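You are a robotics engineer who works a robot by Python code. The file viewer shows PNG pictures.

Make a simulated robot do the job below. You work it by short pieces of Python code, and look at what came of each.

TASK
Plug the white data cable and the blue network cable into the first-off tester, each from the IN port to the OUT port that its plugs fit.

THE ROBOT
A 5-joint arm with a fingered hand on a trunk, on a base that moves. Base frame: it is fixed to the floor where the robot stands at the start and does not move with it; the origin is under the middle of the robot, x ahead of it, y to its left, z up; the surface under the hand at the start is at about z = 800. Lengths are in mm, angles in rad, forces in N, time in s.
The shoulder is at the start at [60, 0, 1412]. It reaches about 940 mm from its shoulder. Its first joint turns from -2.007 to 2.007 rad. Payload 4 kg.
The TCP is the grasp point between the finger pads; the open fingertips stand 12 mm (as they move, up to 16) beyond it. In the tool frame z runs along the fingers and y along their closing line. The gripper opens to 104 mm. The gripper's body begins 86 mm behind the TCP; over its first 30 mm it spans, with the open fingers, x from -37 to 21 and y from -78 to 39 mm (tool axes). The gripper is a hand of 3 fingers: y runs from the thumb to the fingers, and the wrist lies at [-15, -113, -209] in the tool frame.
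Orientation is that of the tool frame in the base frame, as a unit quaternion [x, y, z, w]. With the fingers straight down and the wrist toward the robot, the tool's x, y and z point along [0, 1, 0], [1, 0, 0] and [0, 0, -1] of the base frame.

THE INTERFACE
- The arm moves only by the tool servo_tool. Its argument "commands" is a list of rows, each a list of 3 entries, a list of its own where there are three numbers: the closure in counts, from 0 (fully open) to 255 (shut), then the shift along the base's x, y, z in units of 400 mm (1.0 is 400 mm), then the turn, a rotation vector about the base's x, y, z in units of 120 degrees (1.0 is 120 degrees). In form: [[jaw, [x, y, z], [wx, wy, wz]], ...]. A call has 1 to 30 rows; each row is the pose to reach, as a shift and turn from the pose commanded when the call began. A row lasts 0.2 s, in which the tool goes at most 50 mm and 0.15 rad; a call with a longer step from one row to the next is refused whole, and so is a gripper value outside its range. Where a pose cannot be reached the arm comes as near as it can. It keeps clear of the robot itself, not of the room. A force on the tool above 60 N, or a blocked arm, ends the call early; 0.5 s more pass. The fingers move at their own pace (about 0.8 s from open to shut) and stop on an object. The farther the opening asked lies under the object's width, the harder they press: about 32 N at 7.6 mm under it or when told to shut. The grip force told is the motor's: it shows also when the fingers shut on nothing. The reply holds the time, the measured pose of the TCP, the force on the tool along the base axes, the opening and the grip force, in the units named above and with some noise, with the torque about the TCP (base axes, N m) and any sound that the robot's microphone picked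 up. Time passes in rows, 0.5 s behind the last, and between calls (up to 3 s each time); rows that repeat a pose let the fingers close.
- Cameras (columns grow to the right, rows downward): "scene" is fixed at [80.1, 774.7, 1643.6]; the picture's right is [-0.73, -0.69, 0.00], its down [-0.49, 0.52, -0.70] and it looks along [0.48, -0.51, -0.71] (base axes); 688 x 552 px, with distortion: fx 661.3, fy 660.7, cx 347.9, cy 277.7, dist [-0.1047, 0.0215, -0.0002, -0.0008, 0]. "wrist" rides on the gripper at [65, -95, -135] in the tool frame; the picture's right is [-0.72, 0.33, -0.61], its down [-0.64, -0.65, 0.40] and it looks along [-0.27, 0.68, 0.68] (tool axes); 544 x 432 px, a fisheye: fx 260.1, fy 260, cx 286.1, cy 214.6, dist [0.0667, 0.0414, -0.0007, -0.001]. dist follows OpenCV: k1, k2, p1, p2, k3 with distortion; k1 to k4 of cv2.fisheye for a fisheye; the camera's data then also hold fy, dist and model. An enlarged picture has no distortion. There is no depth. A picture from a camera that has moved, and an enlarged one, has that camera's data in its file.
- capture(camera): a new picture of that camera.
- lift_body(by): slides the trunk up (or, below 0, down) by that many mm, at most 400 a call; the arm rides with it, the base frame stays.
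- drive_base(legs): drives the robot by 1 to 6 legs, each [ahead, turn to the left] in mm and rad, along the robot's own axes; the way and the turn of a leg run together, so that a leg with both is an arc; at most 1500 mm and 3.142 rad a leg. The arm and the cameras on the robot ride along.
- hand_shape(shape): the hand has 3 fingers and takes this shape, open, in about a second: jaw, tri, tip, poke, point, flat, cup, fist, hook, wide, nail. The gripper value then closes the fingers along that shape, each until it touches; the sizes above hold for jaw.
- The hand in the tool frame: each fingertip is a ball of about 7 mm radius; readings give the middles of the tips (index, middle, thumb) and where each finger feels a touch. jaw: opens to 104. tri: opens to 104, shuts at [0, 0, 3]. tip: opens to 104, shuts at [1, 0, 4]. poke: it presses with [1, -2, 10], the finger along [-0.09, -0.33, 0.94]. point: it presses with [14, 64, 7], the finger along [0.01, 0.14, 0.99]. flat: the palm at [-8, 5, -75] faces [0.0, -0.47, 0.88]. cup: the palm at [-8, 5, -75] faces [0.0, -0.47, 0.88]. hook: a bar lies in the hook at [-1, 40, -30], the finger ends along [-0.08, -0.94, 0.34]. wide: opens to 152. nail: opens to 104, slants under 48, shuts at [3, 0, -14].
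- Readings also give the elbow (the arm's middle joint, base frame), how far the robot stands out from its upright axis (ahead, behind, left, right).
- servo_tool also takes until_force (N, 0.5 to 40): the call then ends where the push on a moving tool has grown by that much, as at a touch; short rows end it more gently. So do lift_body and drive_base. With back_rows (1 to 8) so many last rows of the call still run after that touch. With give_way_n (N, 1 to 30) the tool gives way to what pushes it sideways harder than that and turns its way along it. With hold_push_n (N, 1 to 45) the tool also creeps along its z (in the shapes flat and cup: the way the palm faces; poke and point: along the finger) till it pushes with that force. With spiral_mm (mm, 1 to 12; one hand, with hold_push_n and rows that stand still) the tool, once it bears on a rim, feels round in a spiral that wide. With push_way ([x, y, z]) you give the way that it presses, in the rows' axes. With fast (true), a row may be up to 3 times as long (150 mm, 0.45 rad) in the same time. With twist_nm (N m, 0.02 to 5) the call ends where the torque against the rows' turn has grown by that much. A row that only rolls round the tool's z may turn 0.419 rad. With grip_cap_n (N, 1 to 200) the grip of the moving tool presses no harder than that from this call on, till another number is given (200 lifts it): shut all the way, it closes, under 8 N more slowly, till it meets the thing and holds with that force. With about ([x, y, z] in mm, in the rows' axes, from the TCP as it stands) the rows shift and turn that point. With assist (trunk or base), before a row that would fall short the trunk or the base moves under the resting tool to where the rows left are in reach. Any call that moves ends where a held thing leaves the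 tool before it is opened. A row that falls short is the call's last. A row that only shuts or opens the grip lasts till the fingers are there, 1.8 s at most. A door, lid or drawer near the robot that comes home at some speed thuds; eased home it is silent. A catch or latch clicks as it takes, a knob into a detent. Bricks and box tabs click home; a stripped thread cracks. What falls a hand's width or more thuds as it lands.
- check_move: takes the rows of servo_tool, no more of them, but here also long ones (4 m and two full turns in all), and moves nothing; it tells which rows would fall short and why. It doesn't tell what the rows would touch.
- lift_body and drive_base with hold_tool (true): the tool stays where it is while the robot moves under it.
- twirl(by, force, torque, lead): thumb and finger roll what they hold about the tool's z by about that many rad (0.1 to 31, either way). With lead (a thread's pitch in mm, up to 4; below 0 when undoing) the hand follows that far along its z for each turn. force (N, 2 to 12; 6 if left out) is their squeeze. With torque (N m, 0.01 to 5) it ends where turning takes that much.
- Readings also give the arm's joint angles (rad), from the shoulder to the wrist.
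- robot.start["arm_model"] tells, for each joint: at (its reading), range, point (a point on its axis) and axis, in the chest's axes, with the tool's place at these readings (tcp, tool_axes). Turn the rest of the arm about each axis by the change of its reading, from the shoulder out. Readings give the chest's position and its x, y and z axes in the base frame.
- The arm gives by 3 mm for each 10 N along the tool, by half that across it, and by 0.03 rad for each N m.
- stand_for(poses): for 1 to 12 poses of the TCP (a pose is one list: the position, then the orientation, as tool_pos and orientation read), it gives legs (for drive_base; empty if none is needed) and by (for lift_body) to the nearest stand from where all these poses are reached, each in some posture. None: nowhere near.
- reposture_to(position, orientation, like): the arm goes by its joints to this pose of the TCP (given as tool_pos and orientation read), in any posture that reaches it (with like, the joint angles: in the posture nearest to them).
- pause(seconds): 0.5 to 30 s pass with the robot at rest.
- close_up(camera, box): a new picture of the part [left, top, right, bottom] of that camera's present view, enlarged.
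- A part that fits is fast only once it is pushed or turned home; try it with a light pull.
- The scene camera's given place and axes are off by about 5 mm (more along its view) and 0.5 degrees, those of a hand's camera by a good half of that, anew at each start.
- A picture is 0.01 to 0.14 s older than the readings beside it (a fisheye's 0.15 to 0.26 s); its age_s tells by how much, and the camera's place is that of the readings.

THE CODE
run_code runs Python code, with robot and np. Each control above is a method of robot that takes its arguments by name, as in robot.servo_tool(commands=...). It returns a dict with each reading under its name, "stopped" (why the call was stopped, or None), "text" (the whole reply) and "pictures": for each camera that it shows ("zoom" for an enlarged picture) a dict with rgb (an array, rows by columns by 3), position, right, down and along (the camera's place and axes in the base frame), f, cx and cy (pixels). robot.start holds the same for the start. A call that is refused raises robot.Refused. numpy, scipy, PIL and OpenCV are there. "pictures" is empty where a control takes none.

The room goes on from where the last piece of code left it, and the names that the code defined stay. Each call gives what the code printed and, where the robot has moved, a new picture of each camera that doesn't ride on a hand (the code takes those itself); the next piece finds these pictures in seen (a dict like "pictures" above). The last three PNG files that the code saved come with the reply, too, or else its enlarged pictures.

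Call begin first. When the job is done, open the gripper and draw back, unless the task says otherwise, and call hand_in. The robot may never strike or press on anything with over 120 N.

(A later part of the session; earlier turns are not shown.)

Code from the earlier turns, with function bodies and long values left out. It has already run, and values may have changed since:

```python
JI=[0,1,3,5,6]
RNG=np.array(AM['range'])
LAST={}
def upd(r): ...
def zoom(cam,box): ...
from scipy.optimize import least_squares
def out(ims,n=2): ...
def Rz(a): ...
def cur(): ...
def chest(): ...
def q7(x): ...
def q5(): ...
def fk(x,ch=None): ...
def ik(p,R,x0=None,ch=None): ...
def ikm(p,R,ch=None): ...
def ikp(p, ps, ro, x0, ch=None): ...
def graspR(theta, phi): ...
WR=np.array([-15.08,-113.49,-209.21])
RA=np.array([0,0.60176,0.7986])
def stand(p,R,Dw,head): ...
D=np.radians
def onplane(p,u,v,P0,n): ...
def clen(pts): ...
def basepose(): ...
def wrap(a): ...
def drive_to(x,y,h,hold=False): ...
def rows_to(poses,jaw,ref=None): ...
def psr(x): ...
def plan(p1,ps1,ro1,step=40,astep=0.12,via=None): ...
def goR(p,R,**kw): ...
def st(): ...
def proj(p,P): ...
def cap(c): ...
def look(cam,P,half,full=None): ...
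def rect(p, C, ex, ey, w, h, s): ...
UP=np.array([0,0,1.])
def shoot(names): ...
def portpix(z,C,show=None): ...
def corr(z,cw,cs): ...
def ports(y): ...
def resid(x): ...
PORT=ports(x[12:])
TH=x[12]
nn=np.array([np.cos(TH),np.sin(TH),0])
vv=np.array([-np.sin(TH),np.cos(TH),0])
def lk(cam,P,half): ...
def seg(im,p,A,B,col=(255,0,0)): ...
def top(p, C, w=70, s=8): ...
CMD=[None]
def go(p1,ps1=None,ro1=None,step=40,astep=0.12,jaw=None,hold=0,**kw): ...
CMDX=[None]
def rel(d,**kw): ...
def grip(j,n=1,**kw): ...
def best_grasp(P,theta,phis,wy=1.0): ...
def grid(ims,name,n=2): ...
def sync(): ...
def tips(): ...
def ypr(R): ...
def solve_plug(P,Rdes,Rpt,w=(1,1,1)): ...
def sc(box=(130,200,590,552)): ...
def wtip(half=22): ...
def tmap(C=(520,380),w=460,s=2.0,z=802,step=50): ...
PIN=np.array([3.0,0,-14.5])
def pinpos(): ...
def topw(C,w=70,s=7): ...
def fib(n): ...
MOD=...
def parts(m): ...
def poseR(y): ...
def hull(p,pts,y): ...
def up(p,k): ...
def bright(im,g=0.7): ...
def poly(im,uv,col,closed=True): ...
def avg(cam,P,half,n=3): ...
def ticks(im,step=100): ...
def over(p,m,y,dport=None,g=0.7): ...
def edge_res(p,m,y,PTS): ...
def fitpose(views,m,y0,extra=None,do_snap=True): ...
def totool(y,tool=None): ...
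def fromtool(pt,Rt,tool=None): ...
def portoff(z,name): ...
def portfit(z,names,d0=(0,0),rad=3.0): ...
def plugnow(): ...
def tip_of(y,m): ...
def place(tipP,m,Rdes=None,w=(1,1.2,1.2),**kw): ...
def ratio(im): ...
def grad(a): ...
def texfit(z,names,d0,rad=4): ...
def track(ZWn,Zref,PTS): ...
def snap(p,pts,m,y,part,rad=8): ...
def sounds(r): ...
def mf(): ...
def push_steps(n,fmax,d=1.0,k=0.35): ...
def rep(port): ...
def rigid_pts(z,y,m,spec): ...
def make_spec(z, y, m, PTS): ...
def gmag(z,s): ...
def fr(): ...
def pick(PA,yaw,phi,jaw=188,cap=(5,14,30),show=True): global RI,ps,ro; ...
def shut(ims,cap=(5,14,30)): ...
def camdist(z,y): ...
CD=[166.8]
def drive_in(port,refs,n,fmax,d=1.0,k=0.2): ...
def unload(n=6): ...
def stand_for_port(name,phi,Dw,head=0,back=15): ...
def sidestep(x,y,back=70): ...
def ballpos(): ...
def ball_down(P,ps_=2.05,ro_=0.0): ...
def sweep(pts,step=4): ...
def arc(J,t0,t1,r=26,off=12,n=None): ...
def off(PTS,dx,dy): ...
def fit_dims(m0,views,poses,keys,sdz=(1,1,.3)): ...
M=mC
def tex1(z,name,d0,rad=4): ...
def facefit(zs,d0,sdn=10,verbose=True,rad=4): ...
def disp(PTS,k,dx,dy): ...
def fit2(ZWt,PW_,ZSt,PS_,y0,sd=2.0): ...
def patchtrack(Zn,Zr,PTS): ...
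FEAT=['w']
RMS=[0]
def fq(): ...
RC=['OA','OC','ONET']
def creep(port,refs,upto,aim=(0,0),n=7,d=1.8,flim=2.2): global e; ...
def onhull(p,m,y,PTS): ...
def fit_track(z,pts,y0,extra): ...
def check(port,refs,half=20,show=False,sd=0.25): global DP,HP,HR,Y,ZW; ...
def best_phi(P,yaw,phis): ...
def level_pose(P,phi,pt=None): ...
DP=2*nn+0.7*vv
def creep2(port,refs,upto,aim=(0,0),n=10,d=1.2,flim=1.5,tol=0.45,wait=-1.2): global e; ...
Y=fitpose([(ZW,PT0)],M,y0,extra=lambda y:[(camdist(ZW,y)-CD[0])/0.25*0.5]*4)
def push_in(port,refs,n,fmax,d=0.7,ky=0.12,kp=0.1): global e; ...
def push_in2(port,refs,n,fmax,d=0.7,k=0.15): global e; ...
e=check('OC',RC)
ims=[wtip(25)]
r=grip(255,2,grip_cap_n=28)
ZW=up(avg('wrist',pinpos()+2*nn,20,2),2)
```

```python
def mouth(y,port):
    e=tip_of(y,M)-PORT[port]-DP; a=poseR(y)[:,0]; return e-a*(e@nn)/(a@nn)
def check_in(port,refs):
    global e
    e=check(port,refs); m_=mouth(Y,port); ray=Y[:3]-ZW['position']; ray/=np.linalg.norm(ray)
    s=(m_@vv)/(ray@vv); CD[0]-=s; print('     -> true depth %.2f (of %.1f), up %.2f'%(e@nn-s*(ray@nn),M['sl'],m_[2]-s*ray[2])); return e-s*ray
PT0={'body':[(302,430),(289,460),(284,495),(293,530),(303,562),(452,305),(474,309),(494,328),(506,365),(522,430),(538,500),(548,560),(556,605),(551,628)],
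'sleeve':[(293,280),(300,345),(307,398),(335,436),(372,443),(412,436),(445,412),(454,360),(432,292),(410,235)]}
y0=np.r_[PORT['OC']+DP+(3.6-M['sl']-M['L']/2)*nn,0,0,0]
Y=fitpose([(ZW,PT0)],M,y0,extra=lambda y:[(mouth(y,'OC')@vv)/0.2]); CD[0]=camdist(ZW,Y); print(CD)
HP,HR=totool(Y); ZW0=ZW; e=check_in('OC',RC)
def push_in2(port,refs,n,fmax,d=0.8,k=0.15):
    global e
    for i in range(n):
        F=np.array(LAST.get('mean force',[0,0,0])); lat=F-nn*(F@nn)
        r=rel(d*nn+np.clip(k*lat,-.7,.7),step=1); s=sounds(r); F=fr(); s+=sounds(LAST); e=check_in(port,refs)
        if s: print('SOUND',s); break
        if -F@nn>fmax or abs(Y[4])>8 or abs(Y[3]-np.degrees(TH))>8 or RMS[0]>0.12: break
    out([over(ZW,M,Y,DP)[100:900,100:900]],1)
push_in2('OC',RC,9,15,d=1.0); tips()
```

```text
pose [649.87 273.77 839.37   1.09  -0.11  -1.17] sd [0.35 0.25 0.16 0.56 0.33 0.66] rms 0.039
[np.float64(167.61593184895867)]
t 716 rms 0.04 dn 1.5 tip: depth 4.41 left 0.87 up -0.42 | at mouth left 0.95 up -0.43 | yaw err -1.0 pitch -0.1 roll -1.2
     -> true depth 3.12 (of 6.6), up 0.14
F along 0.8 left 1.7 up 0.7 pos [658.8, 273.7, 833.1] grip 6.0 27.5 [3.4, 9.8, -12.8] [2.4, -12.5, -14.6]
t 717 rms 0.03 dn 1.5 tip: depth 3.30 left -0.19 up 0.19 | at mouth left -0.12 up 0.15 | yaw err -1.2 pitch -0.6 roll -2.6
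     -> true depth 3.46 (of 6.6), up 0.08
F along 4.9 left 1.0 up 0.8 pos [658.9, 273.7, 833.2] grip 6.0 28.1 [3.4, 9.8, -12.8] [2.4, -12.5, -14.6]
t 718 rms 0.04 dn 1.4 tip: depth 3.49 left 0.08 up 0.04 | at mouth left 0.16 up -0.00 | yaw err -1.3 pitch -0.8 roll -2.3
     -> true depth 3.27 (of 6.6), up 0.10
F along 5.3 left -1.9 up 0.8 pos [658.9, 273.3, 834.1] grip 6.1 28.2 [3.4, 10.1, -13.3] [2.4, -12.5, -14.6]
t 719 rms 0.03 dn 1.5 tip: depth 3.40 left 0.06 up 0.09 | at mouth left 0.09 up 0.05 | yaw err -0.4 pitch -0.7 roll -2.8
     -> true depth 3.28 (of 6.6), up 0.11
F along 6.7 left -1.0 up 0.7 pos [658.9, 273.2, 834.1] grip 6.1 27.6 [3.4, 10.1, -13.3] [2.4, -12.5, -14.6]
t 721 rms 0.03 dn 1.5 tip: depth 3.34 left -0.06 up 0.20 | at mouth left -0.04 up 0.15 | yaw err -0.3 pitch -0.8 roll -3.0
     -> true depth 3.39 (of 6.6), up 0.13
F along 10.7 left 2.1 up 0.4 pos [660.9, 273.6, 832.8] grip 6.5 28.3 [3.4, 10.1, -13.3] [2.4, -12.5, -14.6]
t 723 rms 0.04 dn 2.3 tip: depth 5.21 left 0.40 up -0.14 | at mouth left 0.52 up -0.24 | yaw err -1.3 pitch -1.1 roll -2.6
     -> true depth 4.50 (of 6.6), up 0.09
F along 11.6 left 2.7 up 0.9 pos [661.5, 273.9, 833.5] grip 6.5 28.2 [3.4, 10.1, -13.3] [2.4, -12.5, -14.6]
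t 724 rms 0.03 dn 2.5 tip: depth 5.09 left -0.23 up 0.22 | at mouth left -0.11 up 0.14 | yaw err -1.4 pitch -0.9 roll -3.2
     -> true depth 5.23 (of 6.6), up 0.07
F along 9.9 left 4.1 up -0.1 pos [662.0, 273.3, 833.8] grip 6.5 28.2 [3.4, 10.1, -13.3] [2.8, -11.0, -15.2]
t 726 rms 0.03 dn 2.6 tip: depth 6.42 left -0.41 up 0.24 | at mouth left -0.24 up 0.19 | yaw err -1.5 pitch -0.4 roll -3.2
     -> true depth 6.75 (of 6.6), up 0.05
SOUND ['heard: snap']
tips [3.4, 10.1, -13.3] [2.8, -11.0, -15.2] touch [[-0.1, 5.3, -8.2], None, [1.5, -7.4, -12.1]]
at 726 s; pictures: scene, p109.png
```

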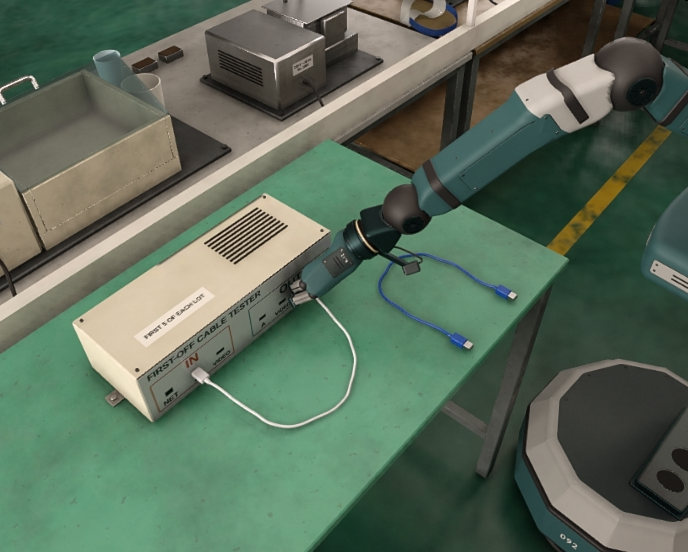

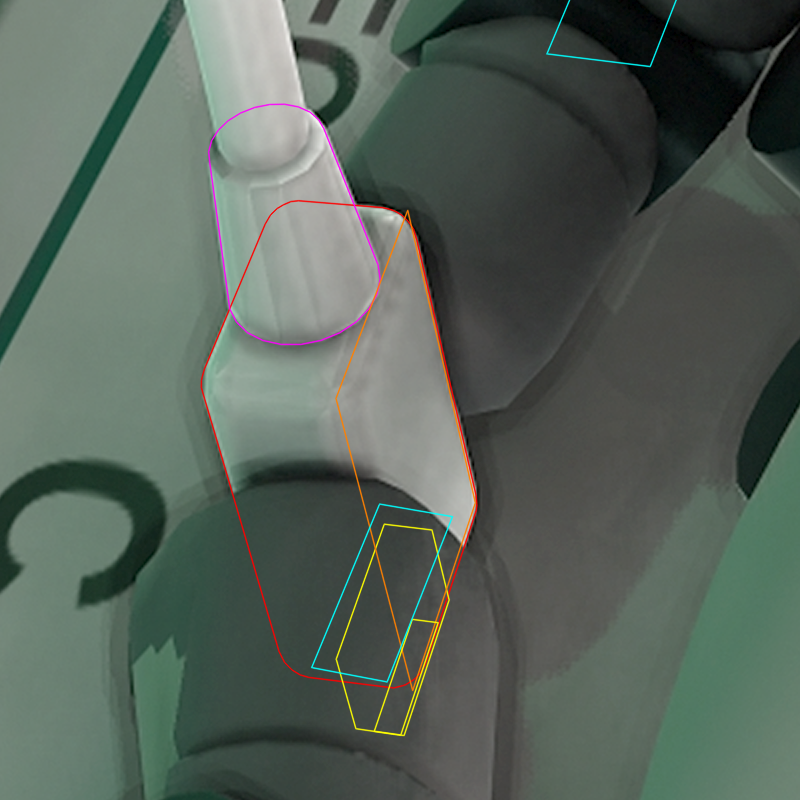

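```python
push_in2('OC',RC,2,13,d=1.0)
for i in range(8):
    F=np.array(LAST['mean force'])
    if np.linalg.norm(F)<3: break
    rel(np.clip(0.2*F,-1.3,1.3),step=1); fr()
e=check_in('OC',RC)
r=grip(195,3); st(); tips()
r=rel(-10*nn+6*UP,step=4); r=rel(-25*nn+50*UP,step=12,hold=2); st()
zs=avg('scene',PORT['OC']-8*nn,35,2); zw=lk('wrist',PORT['OC']-8*nn,30)
out([zs['rgb'],bright(zw['rgb'],0.7)],2)
```

```text
F along 10.9 left 0.9 up 1.2 pos [663.9, 273.5, 832.7] grip 6.5 28.0 [3.4, 10.1, -13.3] [3.3, -12.7, -15.2]
t 727 rms 0.03 dn 2.7 tip: depth 7.05 left -0.09 up 0.04 | at mouth left 0.09 up -0.07 | yaw err -1.5 pitch -0.9 roll -2.8
     -> true depth 6.93 (of 6.6), up -0.02
F along 12.1 left -1.3 up 1.2 pos [663.9, 274.6, 831.7] grip 6.8 28.0 [2.5, 9.3, -13.6] [3.3, -12.7, -15.2]
t 729 rms 0.04 dn 2.8 tip: depth 7.60 left 0.27 up -0.09 | at mouth left 0.62 up -0.27 | yaw err -2.6 pitch -1.3 roll 1.4
     -> true depth 6.76 (of 6.6), up 0.12
F along 9.9 left -0.5 up -0.1 pos [663.9, 274.6, 831.9] grip 6.8 28.1 [2.5, 9.3, -13.6] [3.3, -12.7, -15.2]
F along 4.3 left 1.3 up -0.0 pos [663.7, 274.6, 832.0] grip 6.7 27.8 [2.5, 9.3, -13.6] [3.3, -12.7, -15.2]
F along 1.9 left 1.9 up 0.0 pos [663.5, 274.4, 831.9] grip 6.6 28.5 [2.5, 9.3, -13.6] [3.3, -12.7, -15.2]
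t 733 rms 0.04 dn 2.7 tip: depth 6.63 left -0.55 up 0.31 | at mouth left -0.27 up 0.31 | yaw err -2.4 pitch 0.0 roll 0.7
     -> true depth 7.00 (of 6.6), up 0.15
pos [664.5, 275.1, 834.8] q [-0.941  0.97   1.307 -0.061 -0.948] F [-0.65, 0.57, 0.25] T [0.01, -0.03, -0.01] gap 24.6 0.1 chest [115.7, -310.2, 1042.2]
tips [1.6, 20.1, -13.3] [2.7, -20.9, -14.1] touch None
pos [629.4, 272.2, 890.6] q [-0.976  0.813  1.429 -0.026 -0.946] F [-0.09, -0.24, -0.44] T [0.01, 0.02, -0.01] gap 24.6 0.1 chest [115.8, -310.2, 1042.2]
at 737 s; pictures: scene, p110.png, p111.png
```

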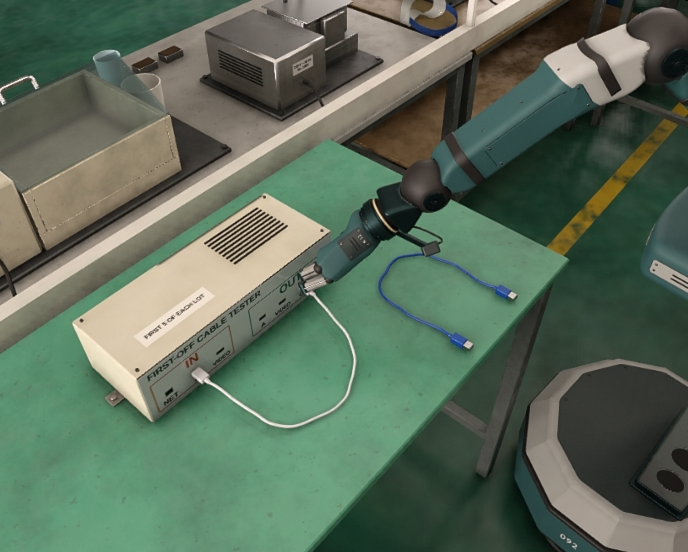

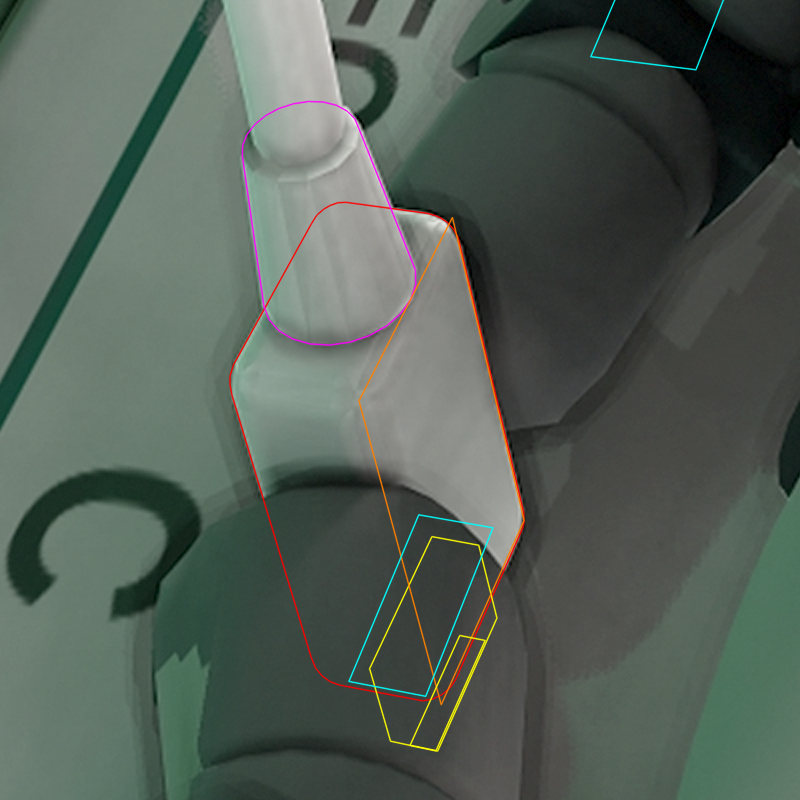

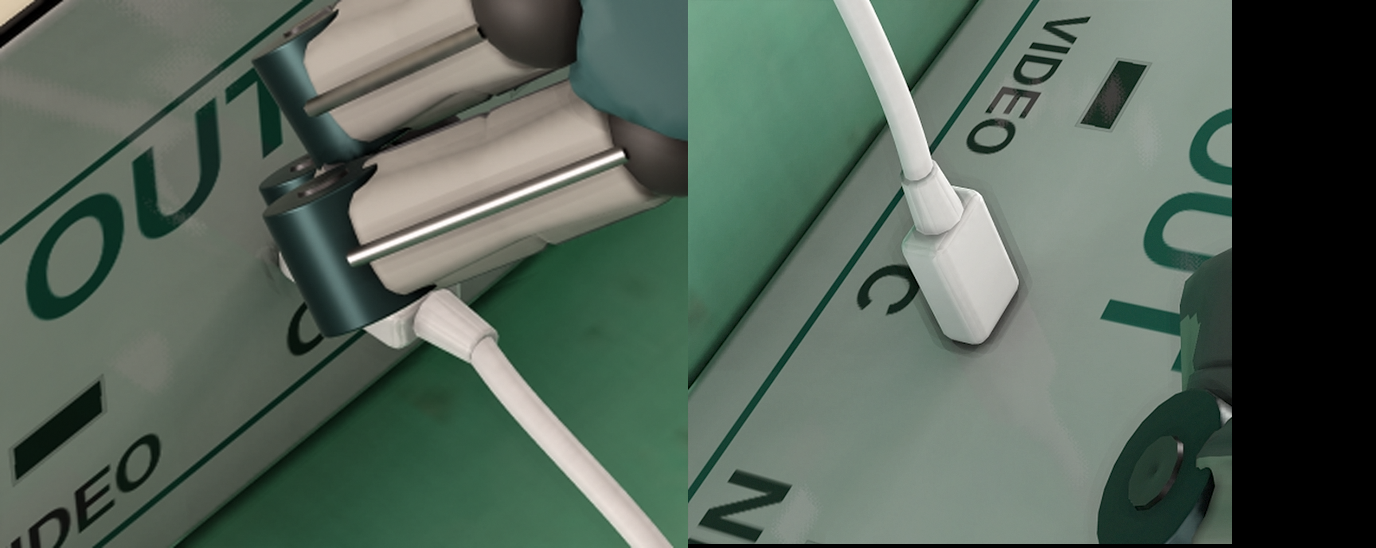

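```python
r=rel([-60,-60,130],step=30,hold=1); st()
zs=avg('scene',PORT['OC']-8*nn,30,2); za=avg('scene',PORT['INA']-8*nn,30,2)
out([zs['rgb'],za['rgb']],2)
out([tmap((520,280),560,2.0)],1)
```

```text
pos [569.7, 213.1, 1018.3] q [-0.997  0.401  1.724  0.087 -0.944] F [0.3, 0.6, 0.3] T [0.0, 0.01, 0.01] gap 24.6 0.0 chest [115.8, -310.0, 1042.2]
at 738 s; pictures: scene, p112.png, p113.png
```

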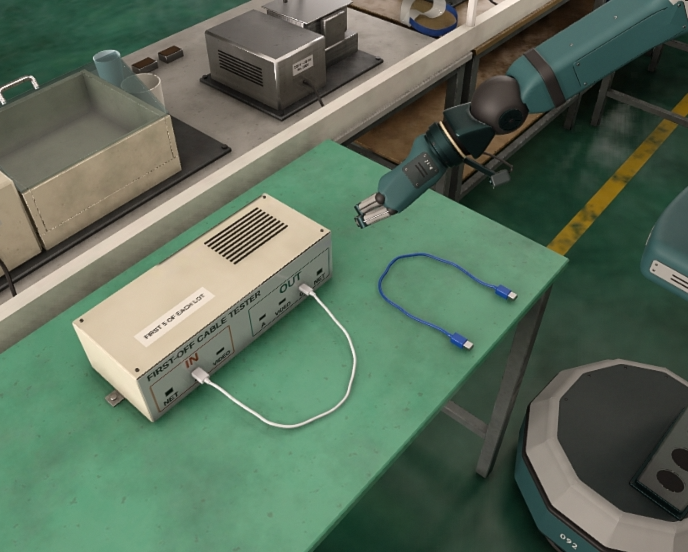

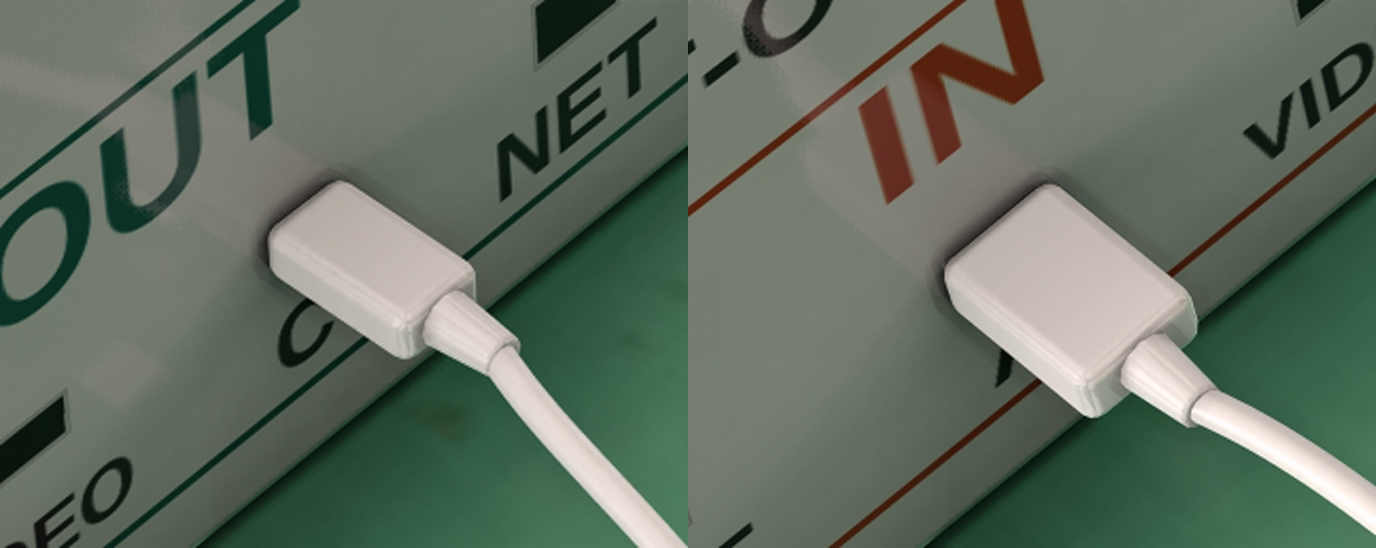

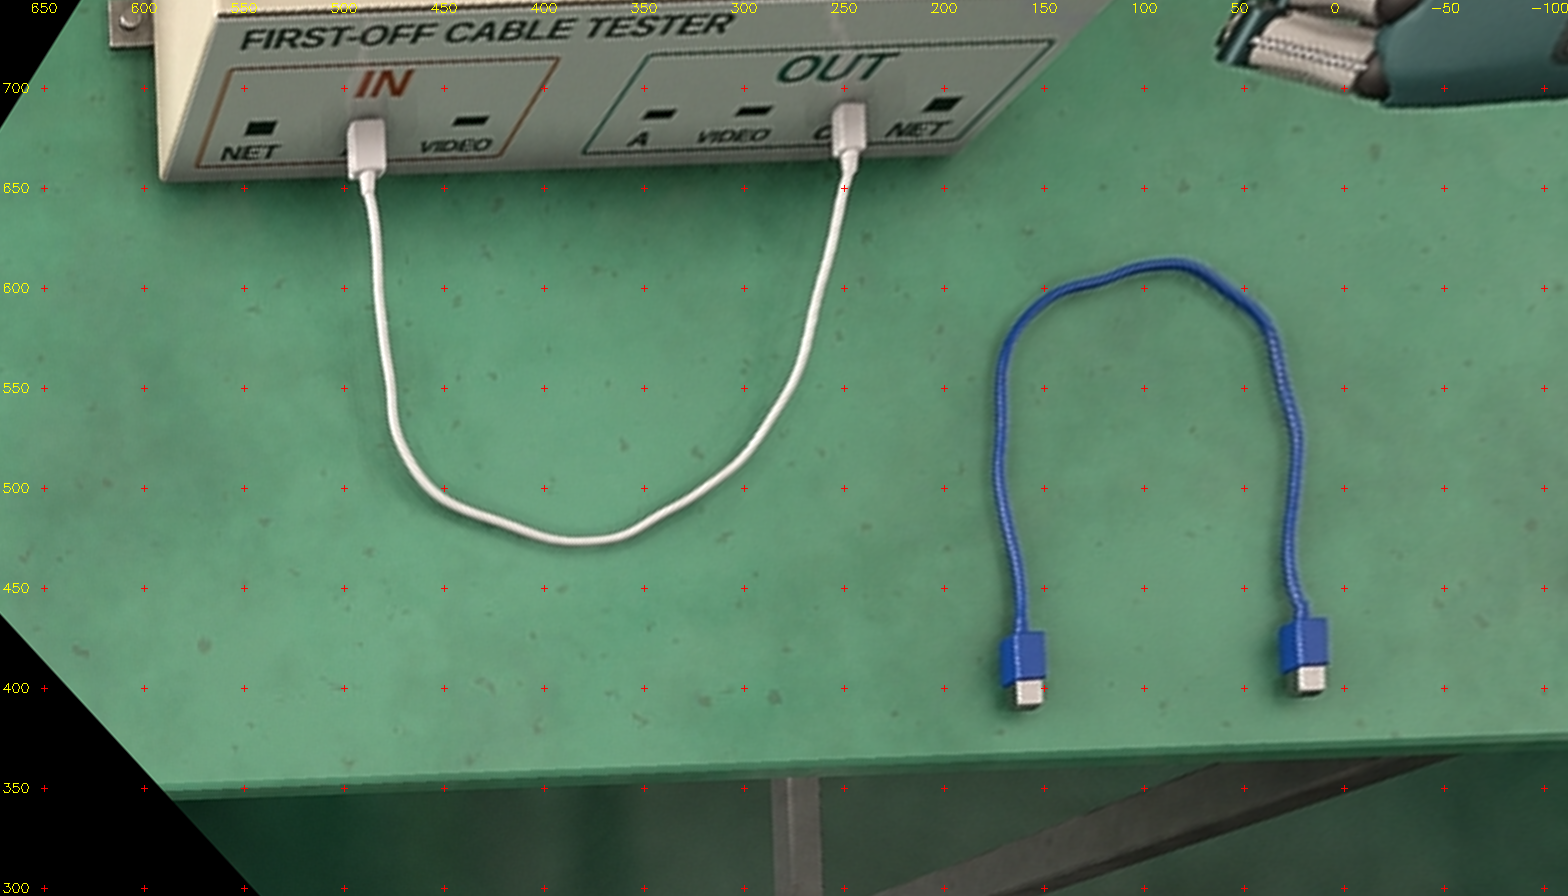

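```python
print(RNG[JI], RA, WR)
z1=up(avg('scene',np.array([412,163,806.]),22,3),1); z2=up(avg('scene',np.array([419,20,806.]),22,3),1)
out([ticks(up(z1,1.2)['rgb']),ticks(up(z2,1.2)['rgb'])],2)
Z1s,Z2s=up(z1,1.2),up(z2,1.2)
ch0=chest()
P2=np.array([422,20,806.])
for zt in [1100,1150,1200,1250,1300]:
    for ph in [35,40,45,50]:
        ch=(ch0[0]+[0,0,zt-ch0[0][2]],ch0[1])
        R=graspR(D(182),D(ph)); x_,e_,er=ikm(P2-R@PIN,R,ch); print(zt,ph,x_.round(2),round(e_,1),er.round(1),np.round(psr(x_),2))
```

```text
[[-1.95477  1.95477]
 [-0.31416  2.70526]
 [ 0.03491  2.56563]
 [-2.00713  2.00713]
 [-3.00197  3.00197]] [0.      0.60176 0.7986 ] [ -15.08 -113.49 -209.21]
1100 35 [-0.95  1.06  1.42  1.52  2.25] 0.2 [ 0.7  0.9 -1.5] [4.   2.25]
1100 40 [-0.94  1.1   1.36  1.59  2.2 ] 0.0 [-0.1 -0.1  0.3] [4.05 2.2 ]
1100 45 [-0.94  1.15  1.29  1.67  2.14] 0.3 [-0.8 -1.   2.1] [4.11 2.14]
1100 50 [-0.94  1.2   1.22  1.75  2.08] 0.6 [-1.2 -1.5  3.8] [4.17 2.08]
1150 35 [-0.95  1.18  1.35  1.47  2.25] 0.2 [ 0.7  0.9 -1.5] [4.   2.25]
1150 40 [-0.94  1.22  1.28  1.55  2.2 ] 0.0 [-0.1 -0.1  0.3] [4.05 2.2 ]
1150 45 [-0.94  1.27  1.21  1.63  2.14] 0.3 [-0.8 -1.   2.1] [4.11 2.14]
1150 50 [-0.94  1.32  1.14  1.71  2.08] 0.6 [-1.2 -1.5  3.8] [4.17 2.08]
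1200 35 [-0.95  1.31  1.26  1.44  2.25] 0.2 [ 0.7  0.9 -1.5] [4.   2.25]
1200 40 [-0.94  1.35  1.18  1.52  2.2 ] 0.0 [-0.1 -0.1  0.3] [4.05 2.2 ]
1200 45 [-0.94  1.4   1.1   1.61  2.14] 0.3 [-0.8 -1.   2.1] [4.11 2.14]
1200 50 [-0.94  1.46  1.01  1.7   2.08] 0.6 [-1.2 -1.5  3.8] [4.17 2.08]
1250 35 [-0.95  1.45  1.13  1.42  2.25] 0.2 [ 0.7  0.9 -1.5] [4.   2.25]
1250 40 [-0.94  1.49  1.05  1.51  2.2 ] 0.0 [-0.1 -0.1  0.3] [4.05 2.2 ]
1250 45 [-0.94  1.55  0.95  1.61  2.14] 0.3 [-0.8 -1.   2.1] [4.11 2.14]
1250 50 [-0.94  1.62  0.83  1.72  2.08] 0.6 [-1.2 -1.5  3.8] [4.17 2.08]
1300 35 [-0.95  1.6   0.97  1.43  2.25] 0.2 [ 0.7  0.9 -1.5] [4.   2.25]
1300 40 [-0.94  1.66  0.86  1.54  2.2 ] 0.0 [-0.1 -0.1  0.3] [4.05 2.2 ]
1300 45 [-0.94  1.73  0.73  1.65  2.14] 0.3 [-0.8 -1.   2.1] [4.11 2.14]
1300 50 [-0.94  1.84  0.53  1.8   2.08] 0.6 [-1.2 -1.5  3.8] [4.17 2.08]
at 738 s; pictures: p114.png
```

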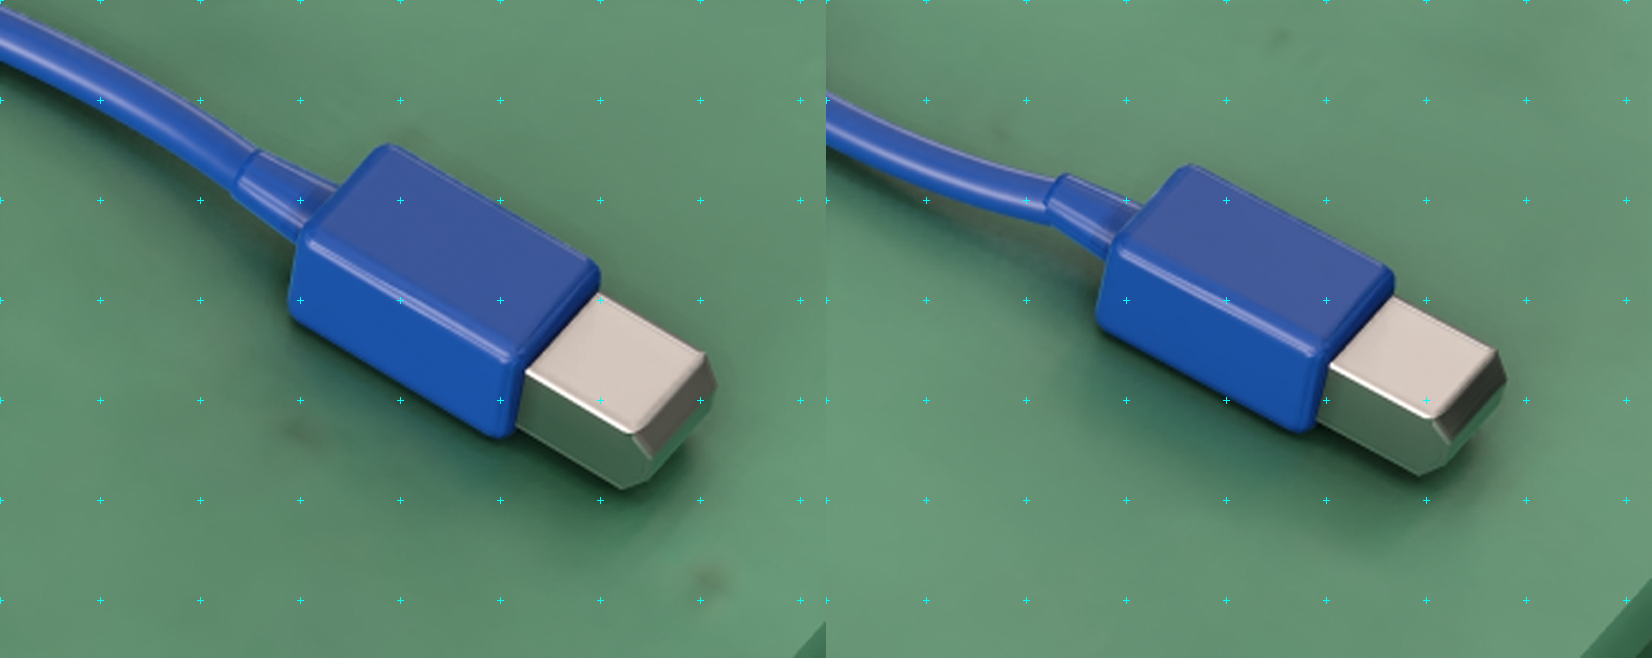

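```python
PN2={'body':[(366,165),(404,183),(474,220),(544,257),(567,275),(324,203),(284,255),(274,295),(272,322),(324,355),(394,393),(464,430),(345,180)],
'shell':[(584,305),(654,341),(677,365),(664,405),(629,450),(594,474),(554,455),(509,431)],'sleeve':[(254,180),(304,203),(232,227),(274,255)]}
PN1={'body':[(388,144),(430,165),(500,205),(580,252),(600,272),(345,182),(300,240),(291,280),(289,305),(340,350),(420,396),(490,436),(365,160)],
'shell':[(620,305),(690,345),(712,368),(700,420),(665,462),(620,489),(580,466),(535,440)],'sleeve':[(275,157),(325,182),(245,203),(290,235)]}
KEYS=['L','W','H','r','sl','sw','sh','ch','v0','v1']
m0=dict(MOD['N'])
def mk(v): 
    m=dict(m0); m.update(dict(zip(KEYS,v))); return m
def yy(a,m): return np.array([a[0],a[1],800+m['H']/2,a[2],0,0])
v=np.r_[412,163,182,419,20,182,[m0[k] for k in KEYS]]; v0=v.copy()
V=[(Z1s,PN1),(Z2s,PN2)]
for it in range(3):
    def f(v):
        m=mk(v[6:]); return np.r_[edge_res(V[0][0],m,yy(v[:3],m),V[0][1])/0.1,edge_res(V[1][0],m,yy(v[3:6],m),V[1][1])/0.1,(v[6:]-v0[6:])/0.7]
    s=least_squares(f,v,loss='soft_l1'); v=s.x; m=mk(v[6:])
    V=[(z,{k:snap(z,p,m,yy(a,m),k,5) for k,p in P.items()}) for (z,P),a in zip(V,[v[:3],v[3:6]])]
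print(v[:6].round(1),dict(zip(KEYS,v[6:].round(2))),np.sqrt(np.diag(np.linalg.inv(s.jac.T@s.jac))).round(2))
MN=mk(v[6:]); YN1,YN2=yy(v[:3],MN),yy(v[3:6],MN)
out([over(Z1s,MN,YN1,None,1),over(Z2s,MN,YN2,None,1)],2)
```

```text
[411.8 163.8 182.6 418.6  24.2 182.5] {'L': np.float64(23.87), 'W': np.float64(15.18), 'H': np.float64(12.79), 'r': np.float64(2.05), 'sl': np.float64(12.55), 'sw': np.float64(11.48), 'sh': np.float64(7.97), 'ch': np.float64(0.86), 'v0': np.float64(3.1), 'v1': np.float64(2.34)} [0.12 0.12 0.23 0.12 0.14 0.27 0.25 0.25 0.28 0.27 0.23 0.36 0.44 0.14
 0.41 0.29]
at 738 s; pictures: p115.png
```

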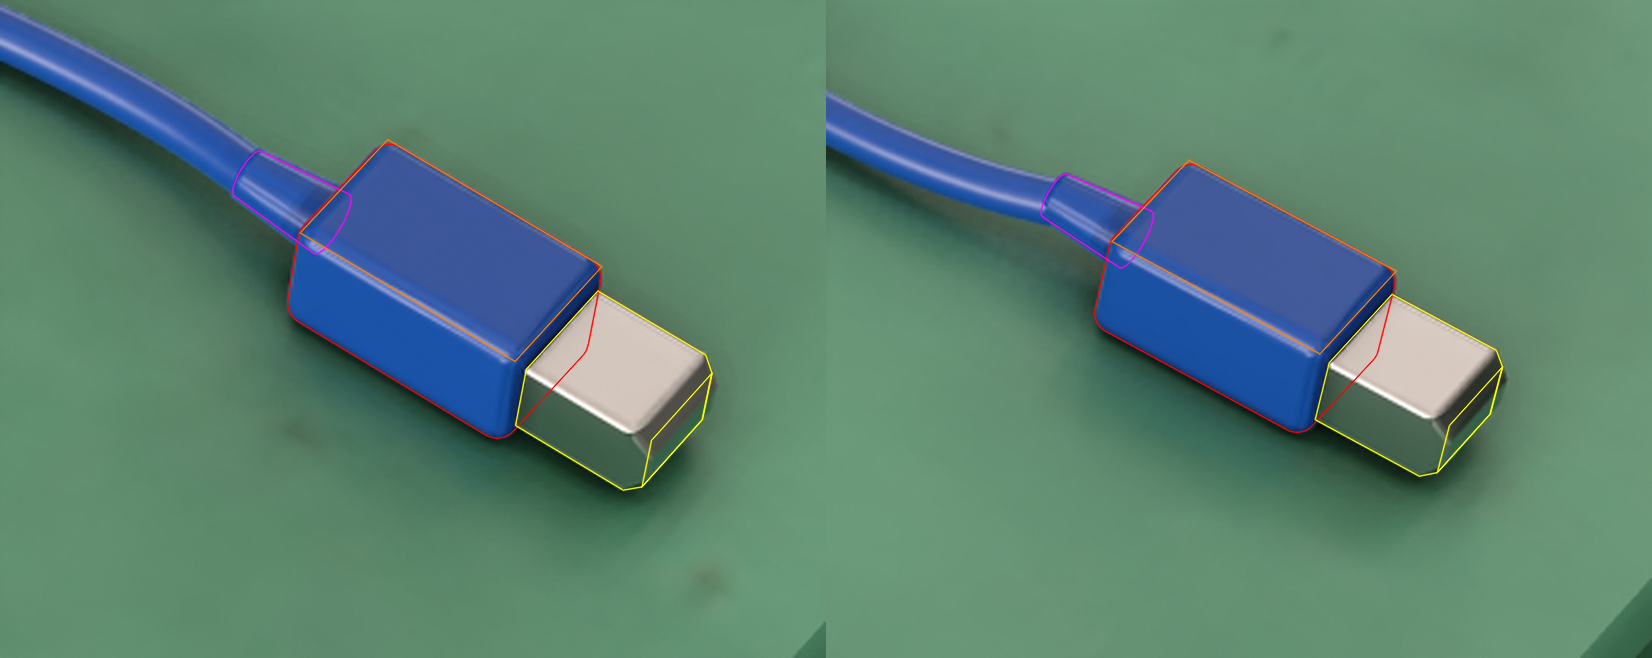

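```python
MN['sl']=13.4; MN['ch']=1.4; MC=M; M=MN; FEAT[0]='b'
r=upd(robot.lift_body(by=130)); CMD[0]=None; CMDX[0]=None; st()
grip(180,1)
go([520,80,1020],3.14,0.55,step=35); st()
PA=np.array([421.5,24.3,807.]); R=graspR(D(182.5),D(40)); xi,e_,er=ikm(PA-R@PIN,R); print(xi.round(2),er.round(1)); ps,ro=psr(xi); RI=fk(xi)[1]
go(PA+[0,0,45]-RI@PIN,ps,ro,step=30,hold=2); st()
zw=up(lk('wrist',YN2[:3],30),1.5)
out([over(zw,MN,YN2,None)],1)
```

```text
pos [568.2, 213.1, 1147.8] q [-0.997  0.401  1.726  0.086 -0.944] F [-0.3, 0.0, -0.1] T [0.01, -0.03, -0.04] gap 24.6 0.1 chest [115.1, -310.5, 1172.7]
pos [522.5, 80.1, 1017.9] q [-0.826  0.634  1.538  0.965  0.545] F [-0.2, -0.5, -0.1] T [0.0, 0.02, -0.05] gap 30.2 0.1 chest [115.2, -310.5, 1172.7]
[-0.95  1.29  1.22  1.55  2.2 ] [-0.1 -0.1  0.2]
pos [410.6, 23.8, 841.1] q [-0.949  1.178  1.302  1.569  2.19 ] F [-0.1, 0.35, 0.4] T [0.0, -0.03, 0.01] gap 30.2 0.0 chest [115.1, -310.8, 1172.7]
at 748 s; pictures: scene, p116.png
```

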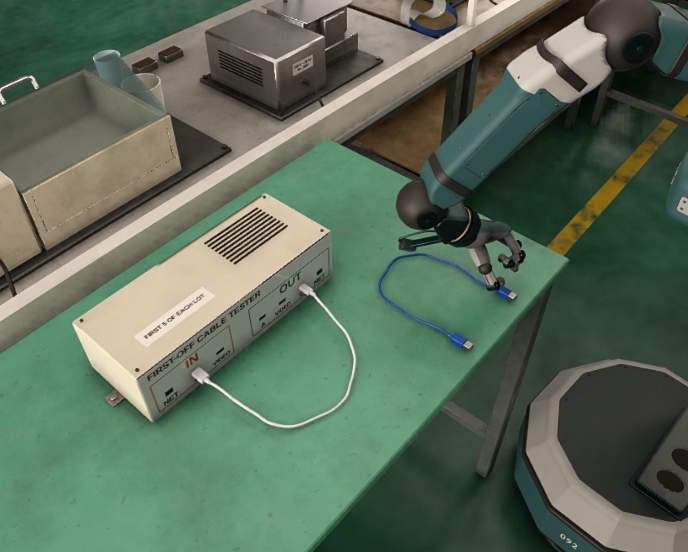

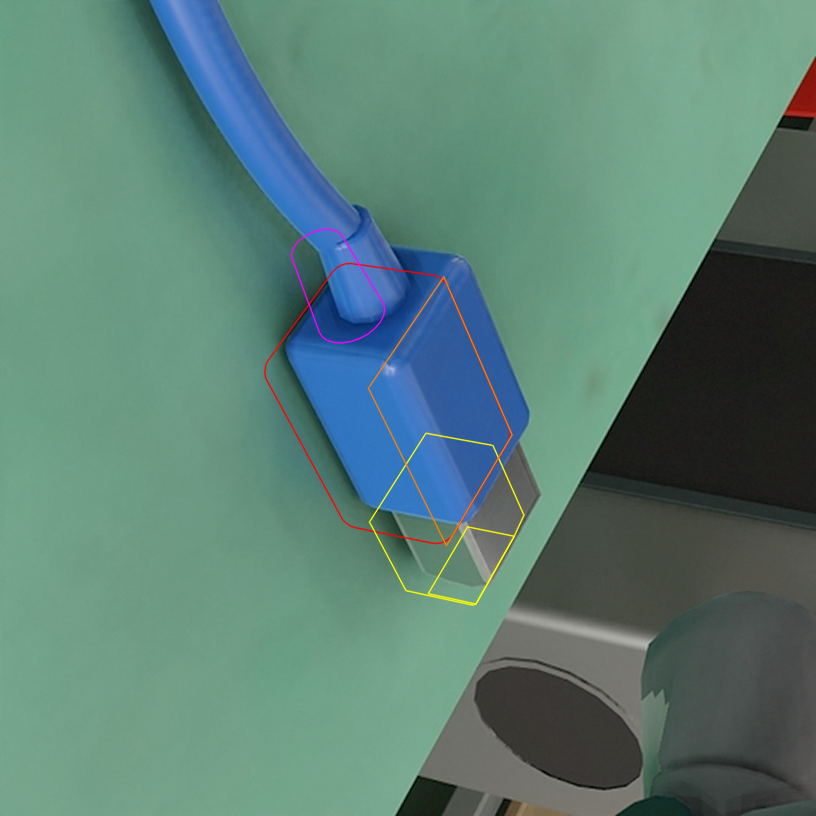

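```python
PW={'body':[(398,247),(430,251),(460,255),(475,285),(500,345),(525,400),(529,418),(521,440),(320,285),(298,322),(286,348),(310,398),(335,450),(362,500),(380,510)],
'shell':[(524,458),(538,490),(520,530),(500,565),(480,586),(445,582),(422,570),(400,528)],'sleeve':[(365,208),(388,245),(407,283),(395,310),(365,322),(340,315),(328,280)]}
m0=dict(MN)
v=np.r_[YN1[[0,1,3]],YN2[[0,1,3]],[m0[k] for k in KEYS],YN2]; v0=v.copy(); nk=len(KEYS)
V=[(Z1s,PN1),(Z2s,PN2),(zw,PW)]
for it in range(3):
    def f(v):
        m=mk(v[6:6+nk]); return np.r_[edge_res(V[0][0],m,yy(v[:3],m),V[0][1])/0.12,edge_res(V[1][0],m,yy(v[3:6],m),V[1][1])/0.12,edge_res(V[2][0],m,v[-6:],V[2][1])/0.08,(v[6:6+nk]-v0[6:6+nk])/0.5,(v[-6:-3]-v0[-6:-3])/3,(v[-3:]-v0[-3:])/1.0]
    s=least_squares(f,v,loss='soft_l1'); v=s.x; m=mk(v[6:6+nk])
    V=[(z,{k:snap(z,p,m,a,k,5) for k,p in P.items()}) for (z,P),a in zip(V,[yy(v[:3],m),yy(v[3:6],m),v[-6:]])]
print(v[:6].round(1),dict(zip(KEYS,v[6:6+nk].round(2).tolist())),v[-6:].round(2),np.sqrt(np.diag(np.linalg.inv(s.jac.T@s.jac))).round(2))
MN=mk(v[6:6+nk]); M=MN; YW=v[-6:]
ims=[over(zw,MN,YW,None)]
PA=np.array([421.3,23.8,807.])
sync(); go(PA+[0,0,18]-RI@PIN,ps,ro,step=8,hold=2); print(pinpos().round(1)); tips()
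ims.append(bright(up(wtip(28),1.5)['rgb'],0.8))
out(ims,2)
```

```text
[411.8 163.8 182.6 418.6  24.2 182.4] {'L': 23.83, 'W': 15.22, 'H': 12.77, 'r': 2.04, 'sl': 12.74, 'sw': 12.06, 'sh': 7.27, 'ch': 1.01, 'v0': 3.0, 'v1': 2.71} [420.04  22.62 808.36 182.77   0.4   -0.18] [0.09 0.09 0.24 0.09 0.11 0.27 0.18 0.18 0.19 0.21 0.18 0.15 0.18 0.12
 0.18 0.15 0.51 0.42 0.43 0.34 0.38 0.73]
[421.8  22.9 827.2]
tips [1.5, 22.9, -12.9] [2.4, -22.7, -15.4] touch None
at 750 s; pictures: scene, p117.png
```

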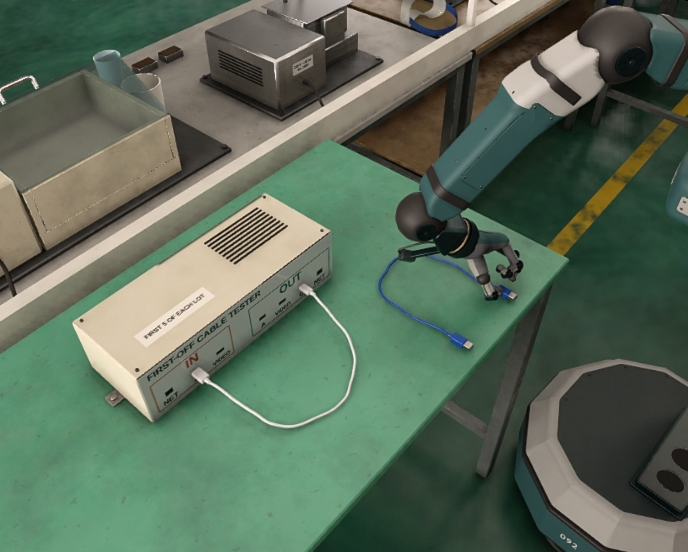

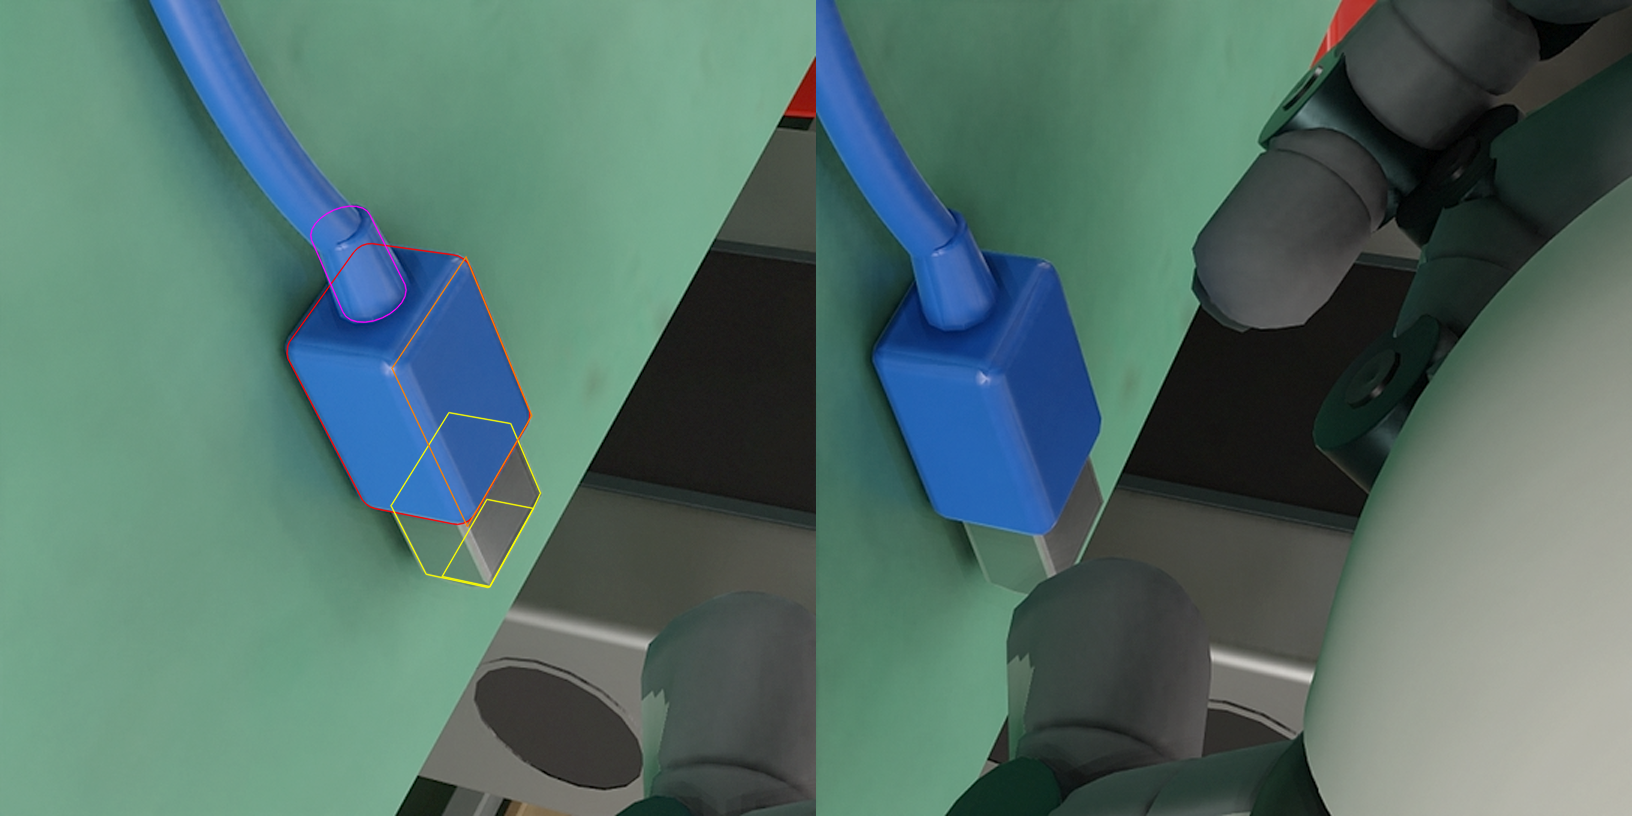

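```python
rel(np.r_[(PA-pinpos())[:2]*0.7,-8],step=4)
r=rel([0,0,-16],step=1,until_force=2.5); print(pinpos().round(1)); tips()
ims=[wtip(25)]
ims=shut(ims,(5,14,25))
r=rel([0,0,12],step=4,hold=2); st(); tips()
ims.append(wtip(25))
out([bright(i['rgb'],0.8) for i in ims],3)
```

```text
STOP stopped in row 14: the force on the tool changed by as much as was asked; the commanded pose now lies on the row's line, as far along as the tool got
[422.7  25.4 808.6]
tips [1.5, 22.9, -12.9] [2.4, -22.7, -15.4] touch [[5.8, 19.0, -6.1], None, None]
pos [409.8, 24.6, 798.7] q [-0.955  1.281  1.227  1.539  2.192] F [0.05, -0.8, 3.35] T [0.0, -0.05, 0.0] gap 10.8 2.9 chest [115.2, -310.6, 1172.6]
tips [3.2, 11.5, -13.5] [2.8, -14.4, -14.8] touch [[3.5, 7.0, -11.5], None, [1.8, -9.4, -11.5]]
pos [409.5, 24.5, 799.0] q [-0.955  1.281  1.227  1.541  2.192] F [-0.2, -0.44, 2.04] T [-0.03, -0.01, 0.01] gap 10.1 18.8 chest [114.9, -310.7, 1172.7]
tips [4.0, 10.3, -13.8] [3.1, -14.3, -15.2] touch [[2.1, 6.0, -10.1], None, [0.4, -8.6, -11.3]]
pos [410.1, 25.0, 809.5] q [-0.953  1.253  1.248  1.548  2.192] F [0.26, -0.16, -0.19] T [0.04, -0.01, 0.01] gap 9.2 11.0 chest [115.3, -310.4, 1172.7]
tips [3.6, 11.0, -12.6] [3.1, -14.3, -15.2] touch [[2.1, 6.1, -11.0], None, [1.0, -8.7, -12.3]]
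at 758 s; pictures: scene, p118.png
```

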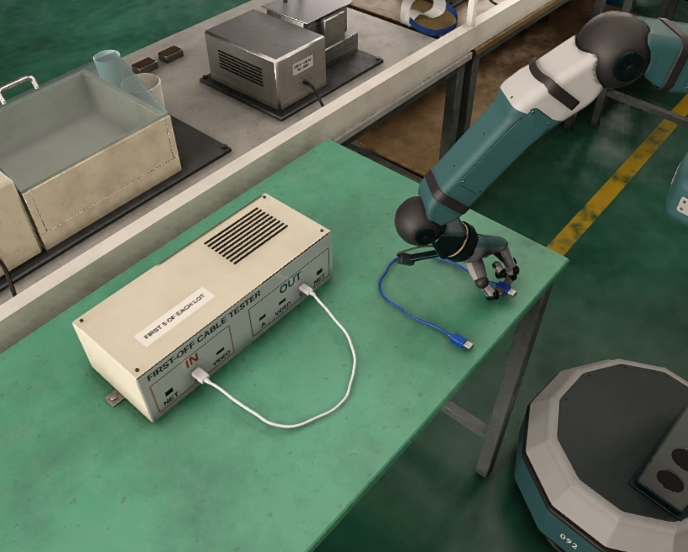

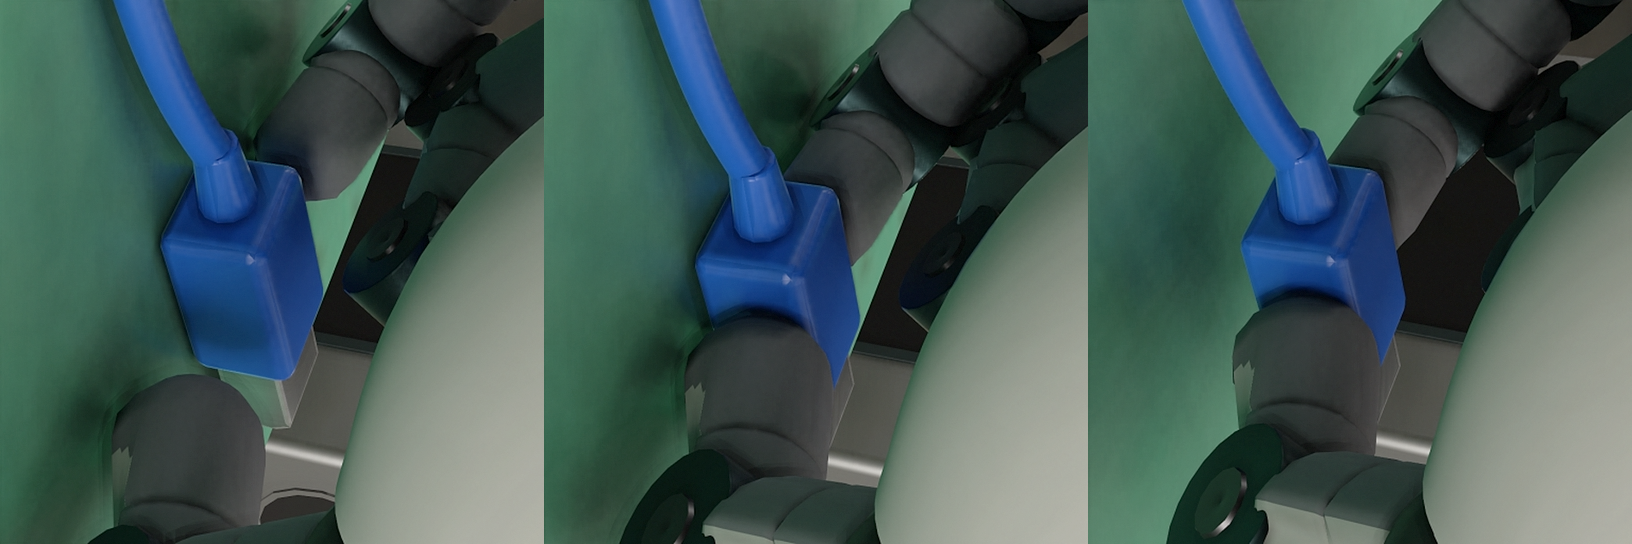

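```python
def gopin(P,ps_,ro_,**kw):
    x,_=ikp(np.array(P,float),ps_,ro_,q5()); R=fk(x)[1]
    r=go(np.array(P,float)-R@PIN,ps_,ro_,**kw); print('pin',pinpos().round(0),'plug ypr',ypr(cur()[1]@graspR(0,D(40)).T),'F',LAST['contact_force'],LAST['finger_force']); tips(); return r
gopin([440,15,835],3.95,1.95,step=8,astep=0.06)
gopin([490,-3,845],3.6,1.3,step=8,astep=0.07,hold=1)
out([tmap((540,140),420,2.0)],1)
```

```text
pin [439.  14. 835.] plug ypr [-171.6   -3.4  -11.8] F [0.1, -0.4, 0.9] 11.4
tips [3.6, 11.0, -12.6] [3.1, -14.3, -15.2] touch [[1.5, 5.8, -11.1], None, [1.4, -8.6, -11.6]]
pin [489.  -3. 845.] plug ypr [-149.2    5.1  -39.4] F [-0.5, -0.4, -0.5] 10.9
tips [3.6, 11.0, -12.6] [3.1, -14.3, -15.2] touch [[1.8, 5.0, -10.9], None, [1.0, -8.9, -11.9]]
at 762 s; pictures: scene, p119.png
```

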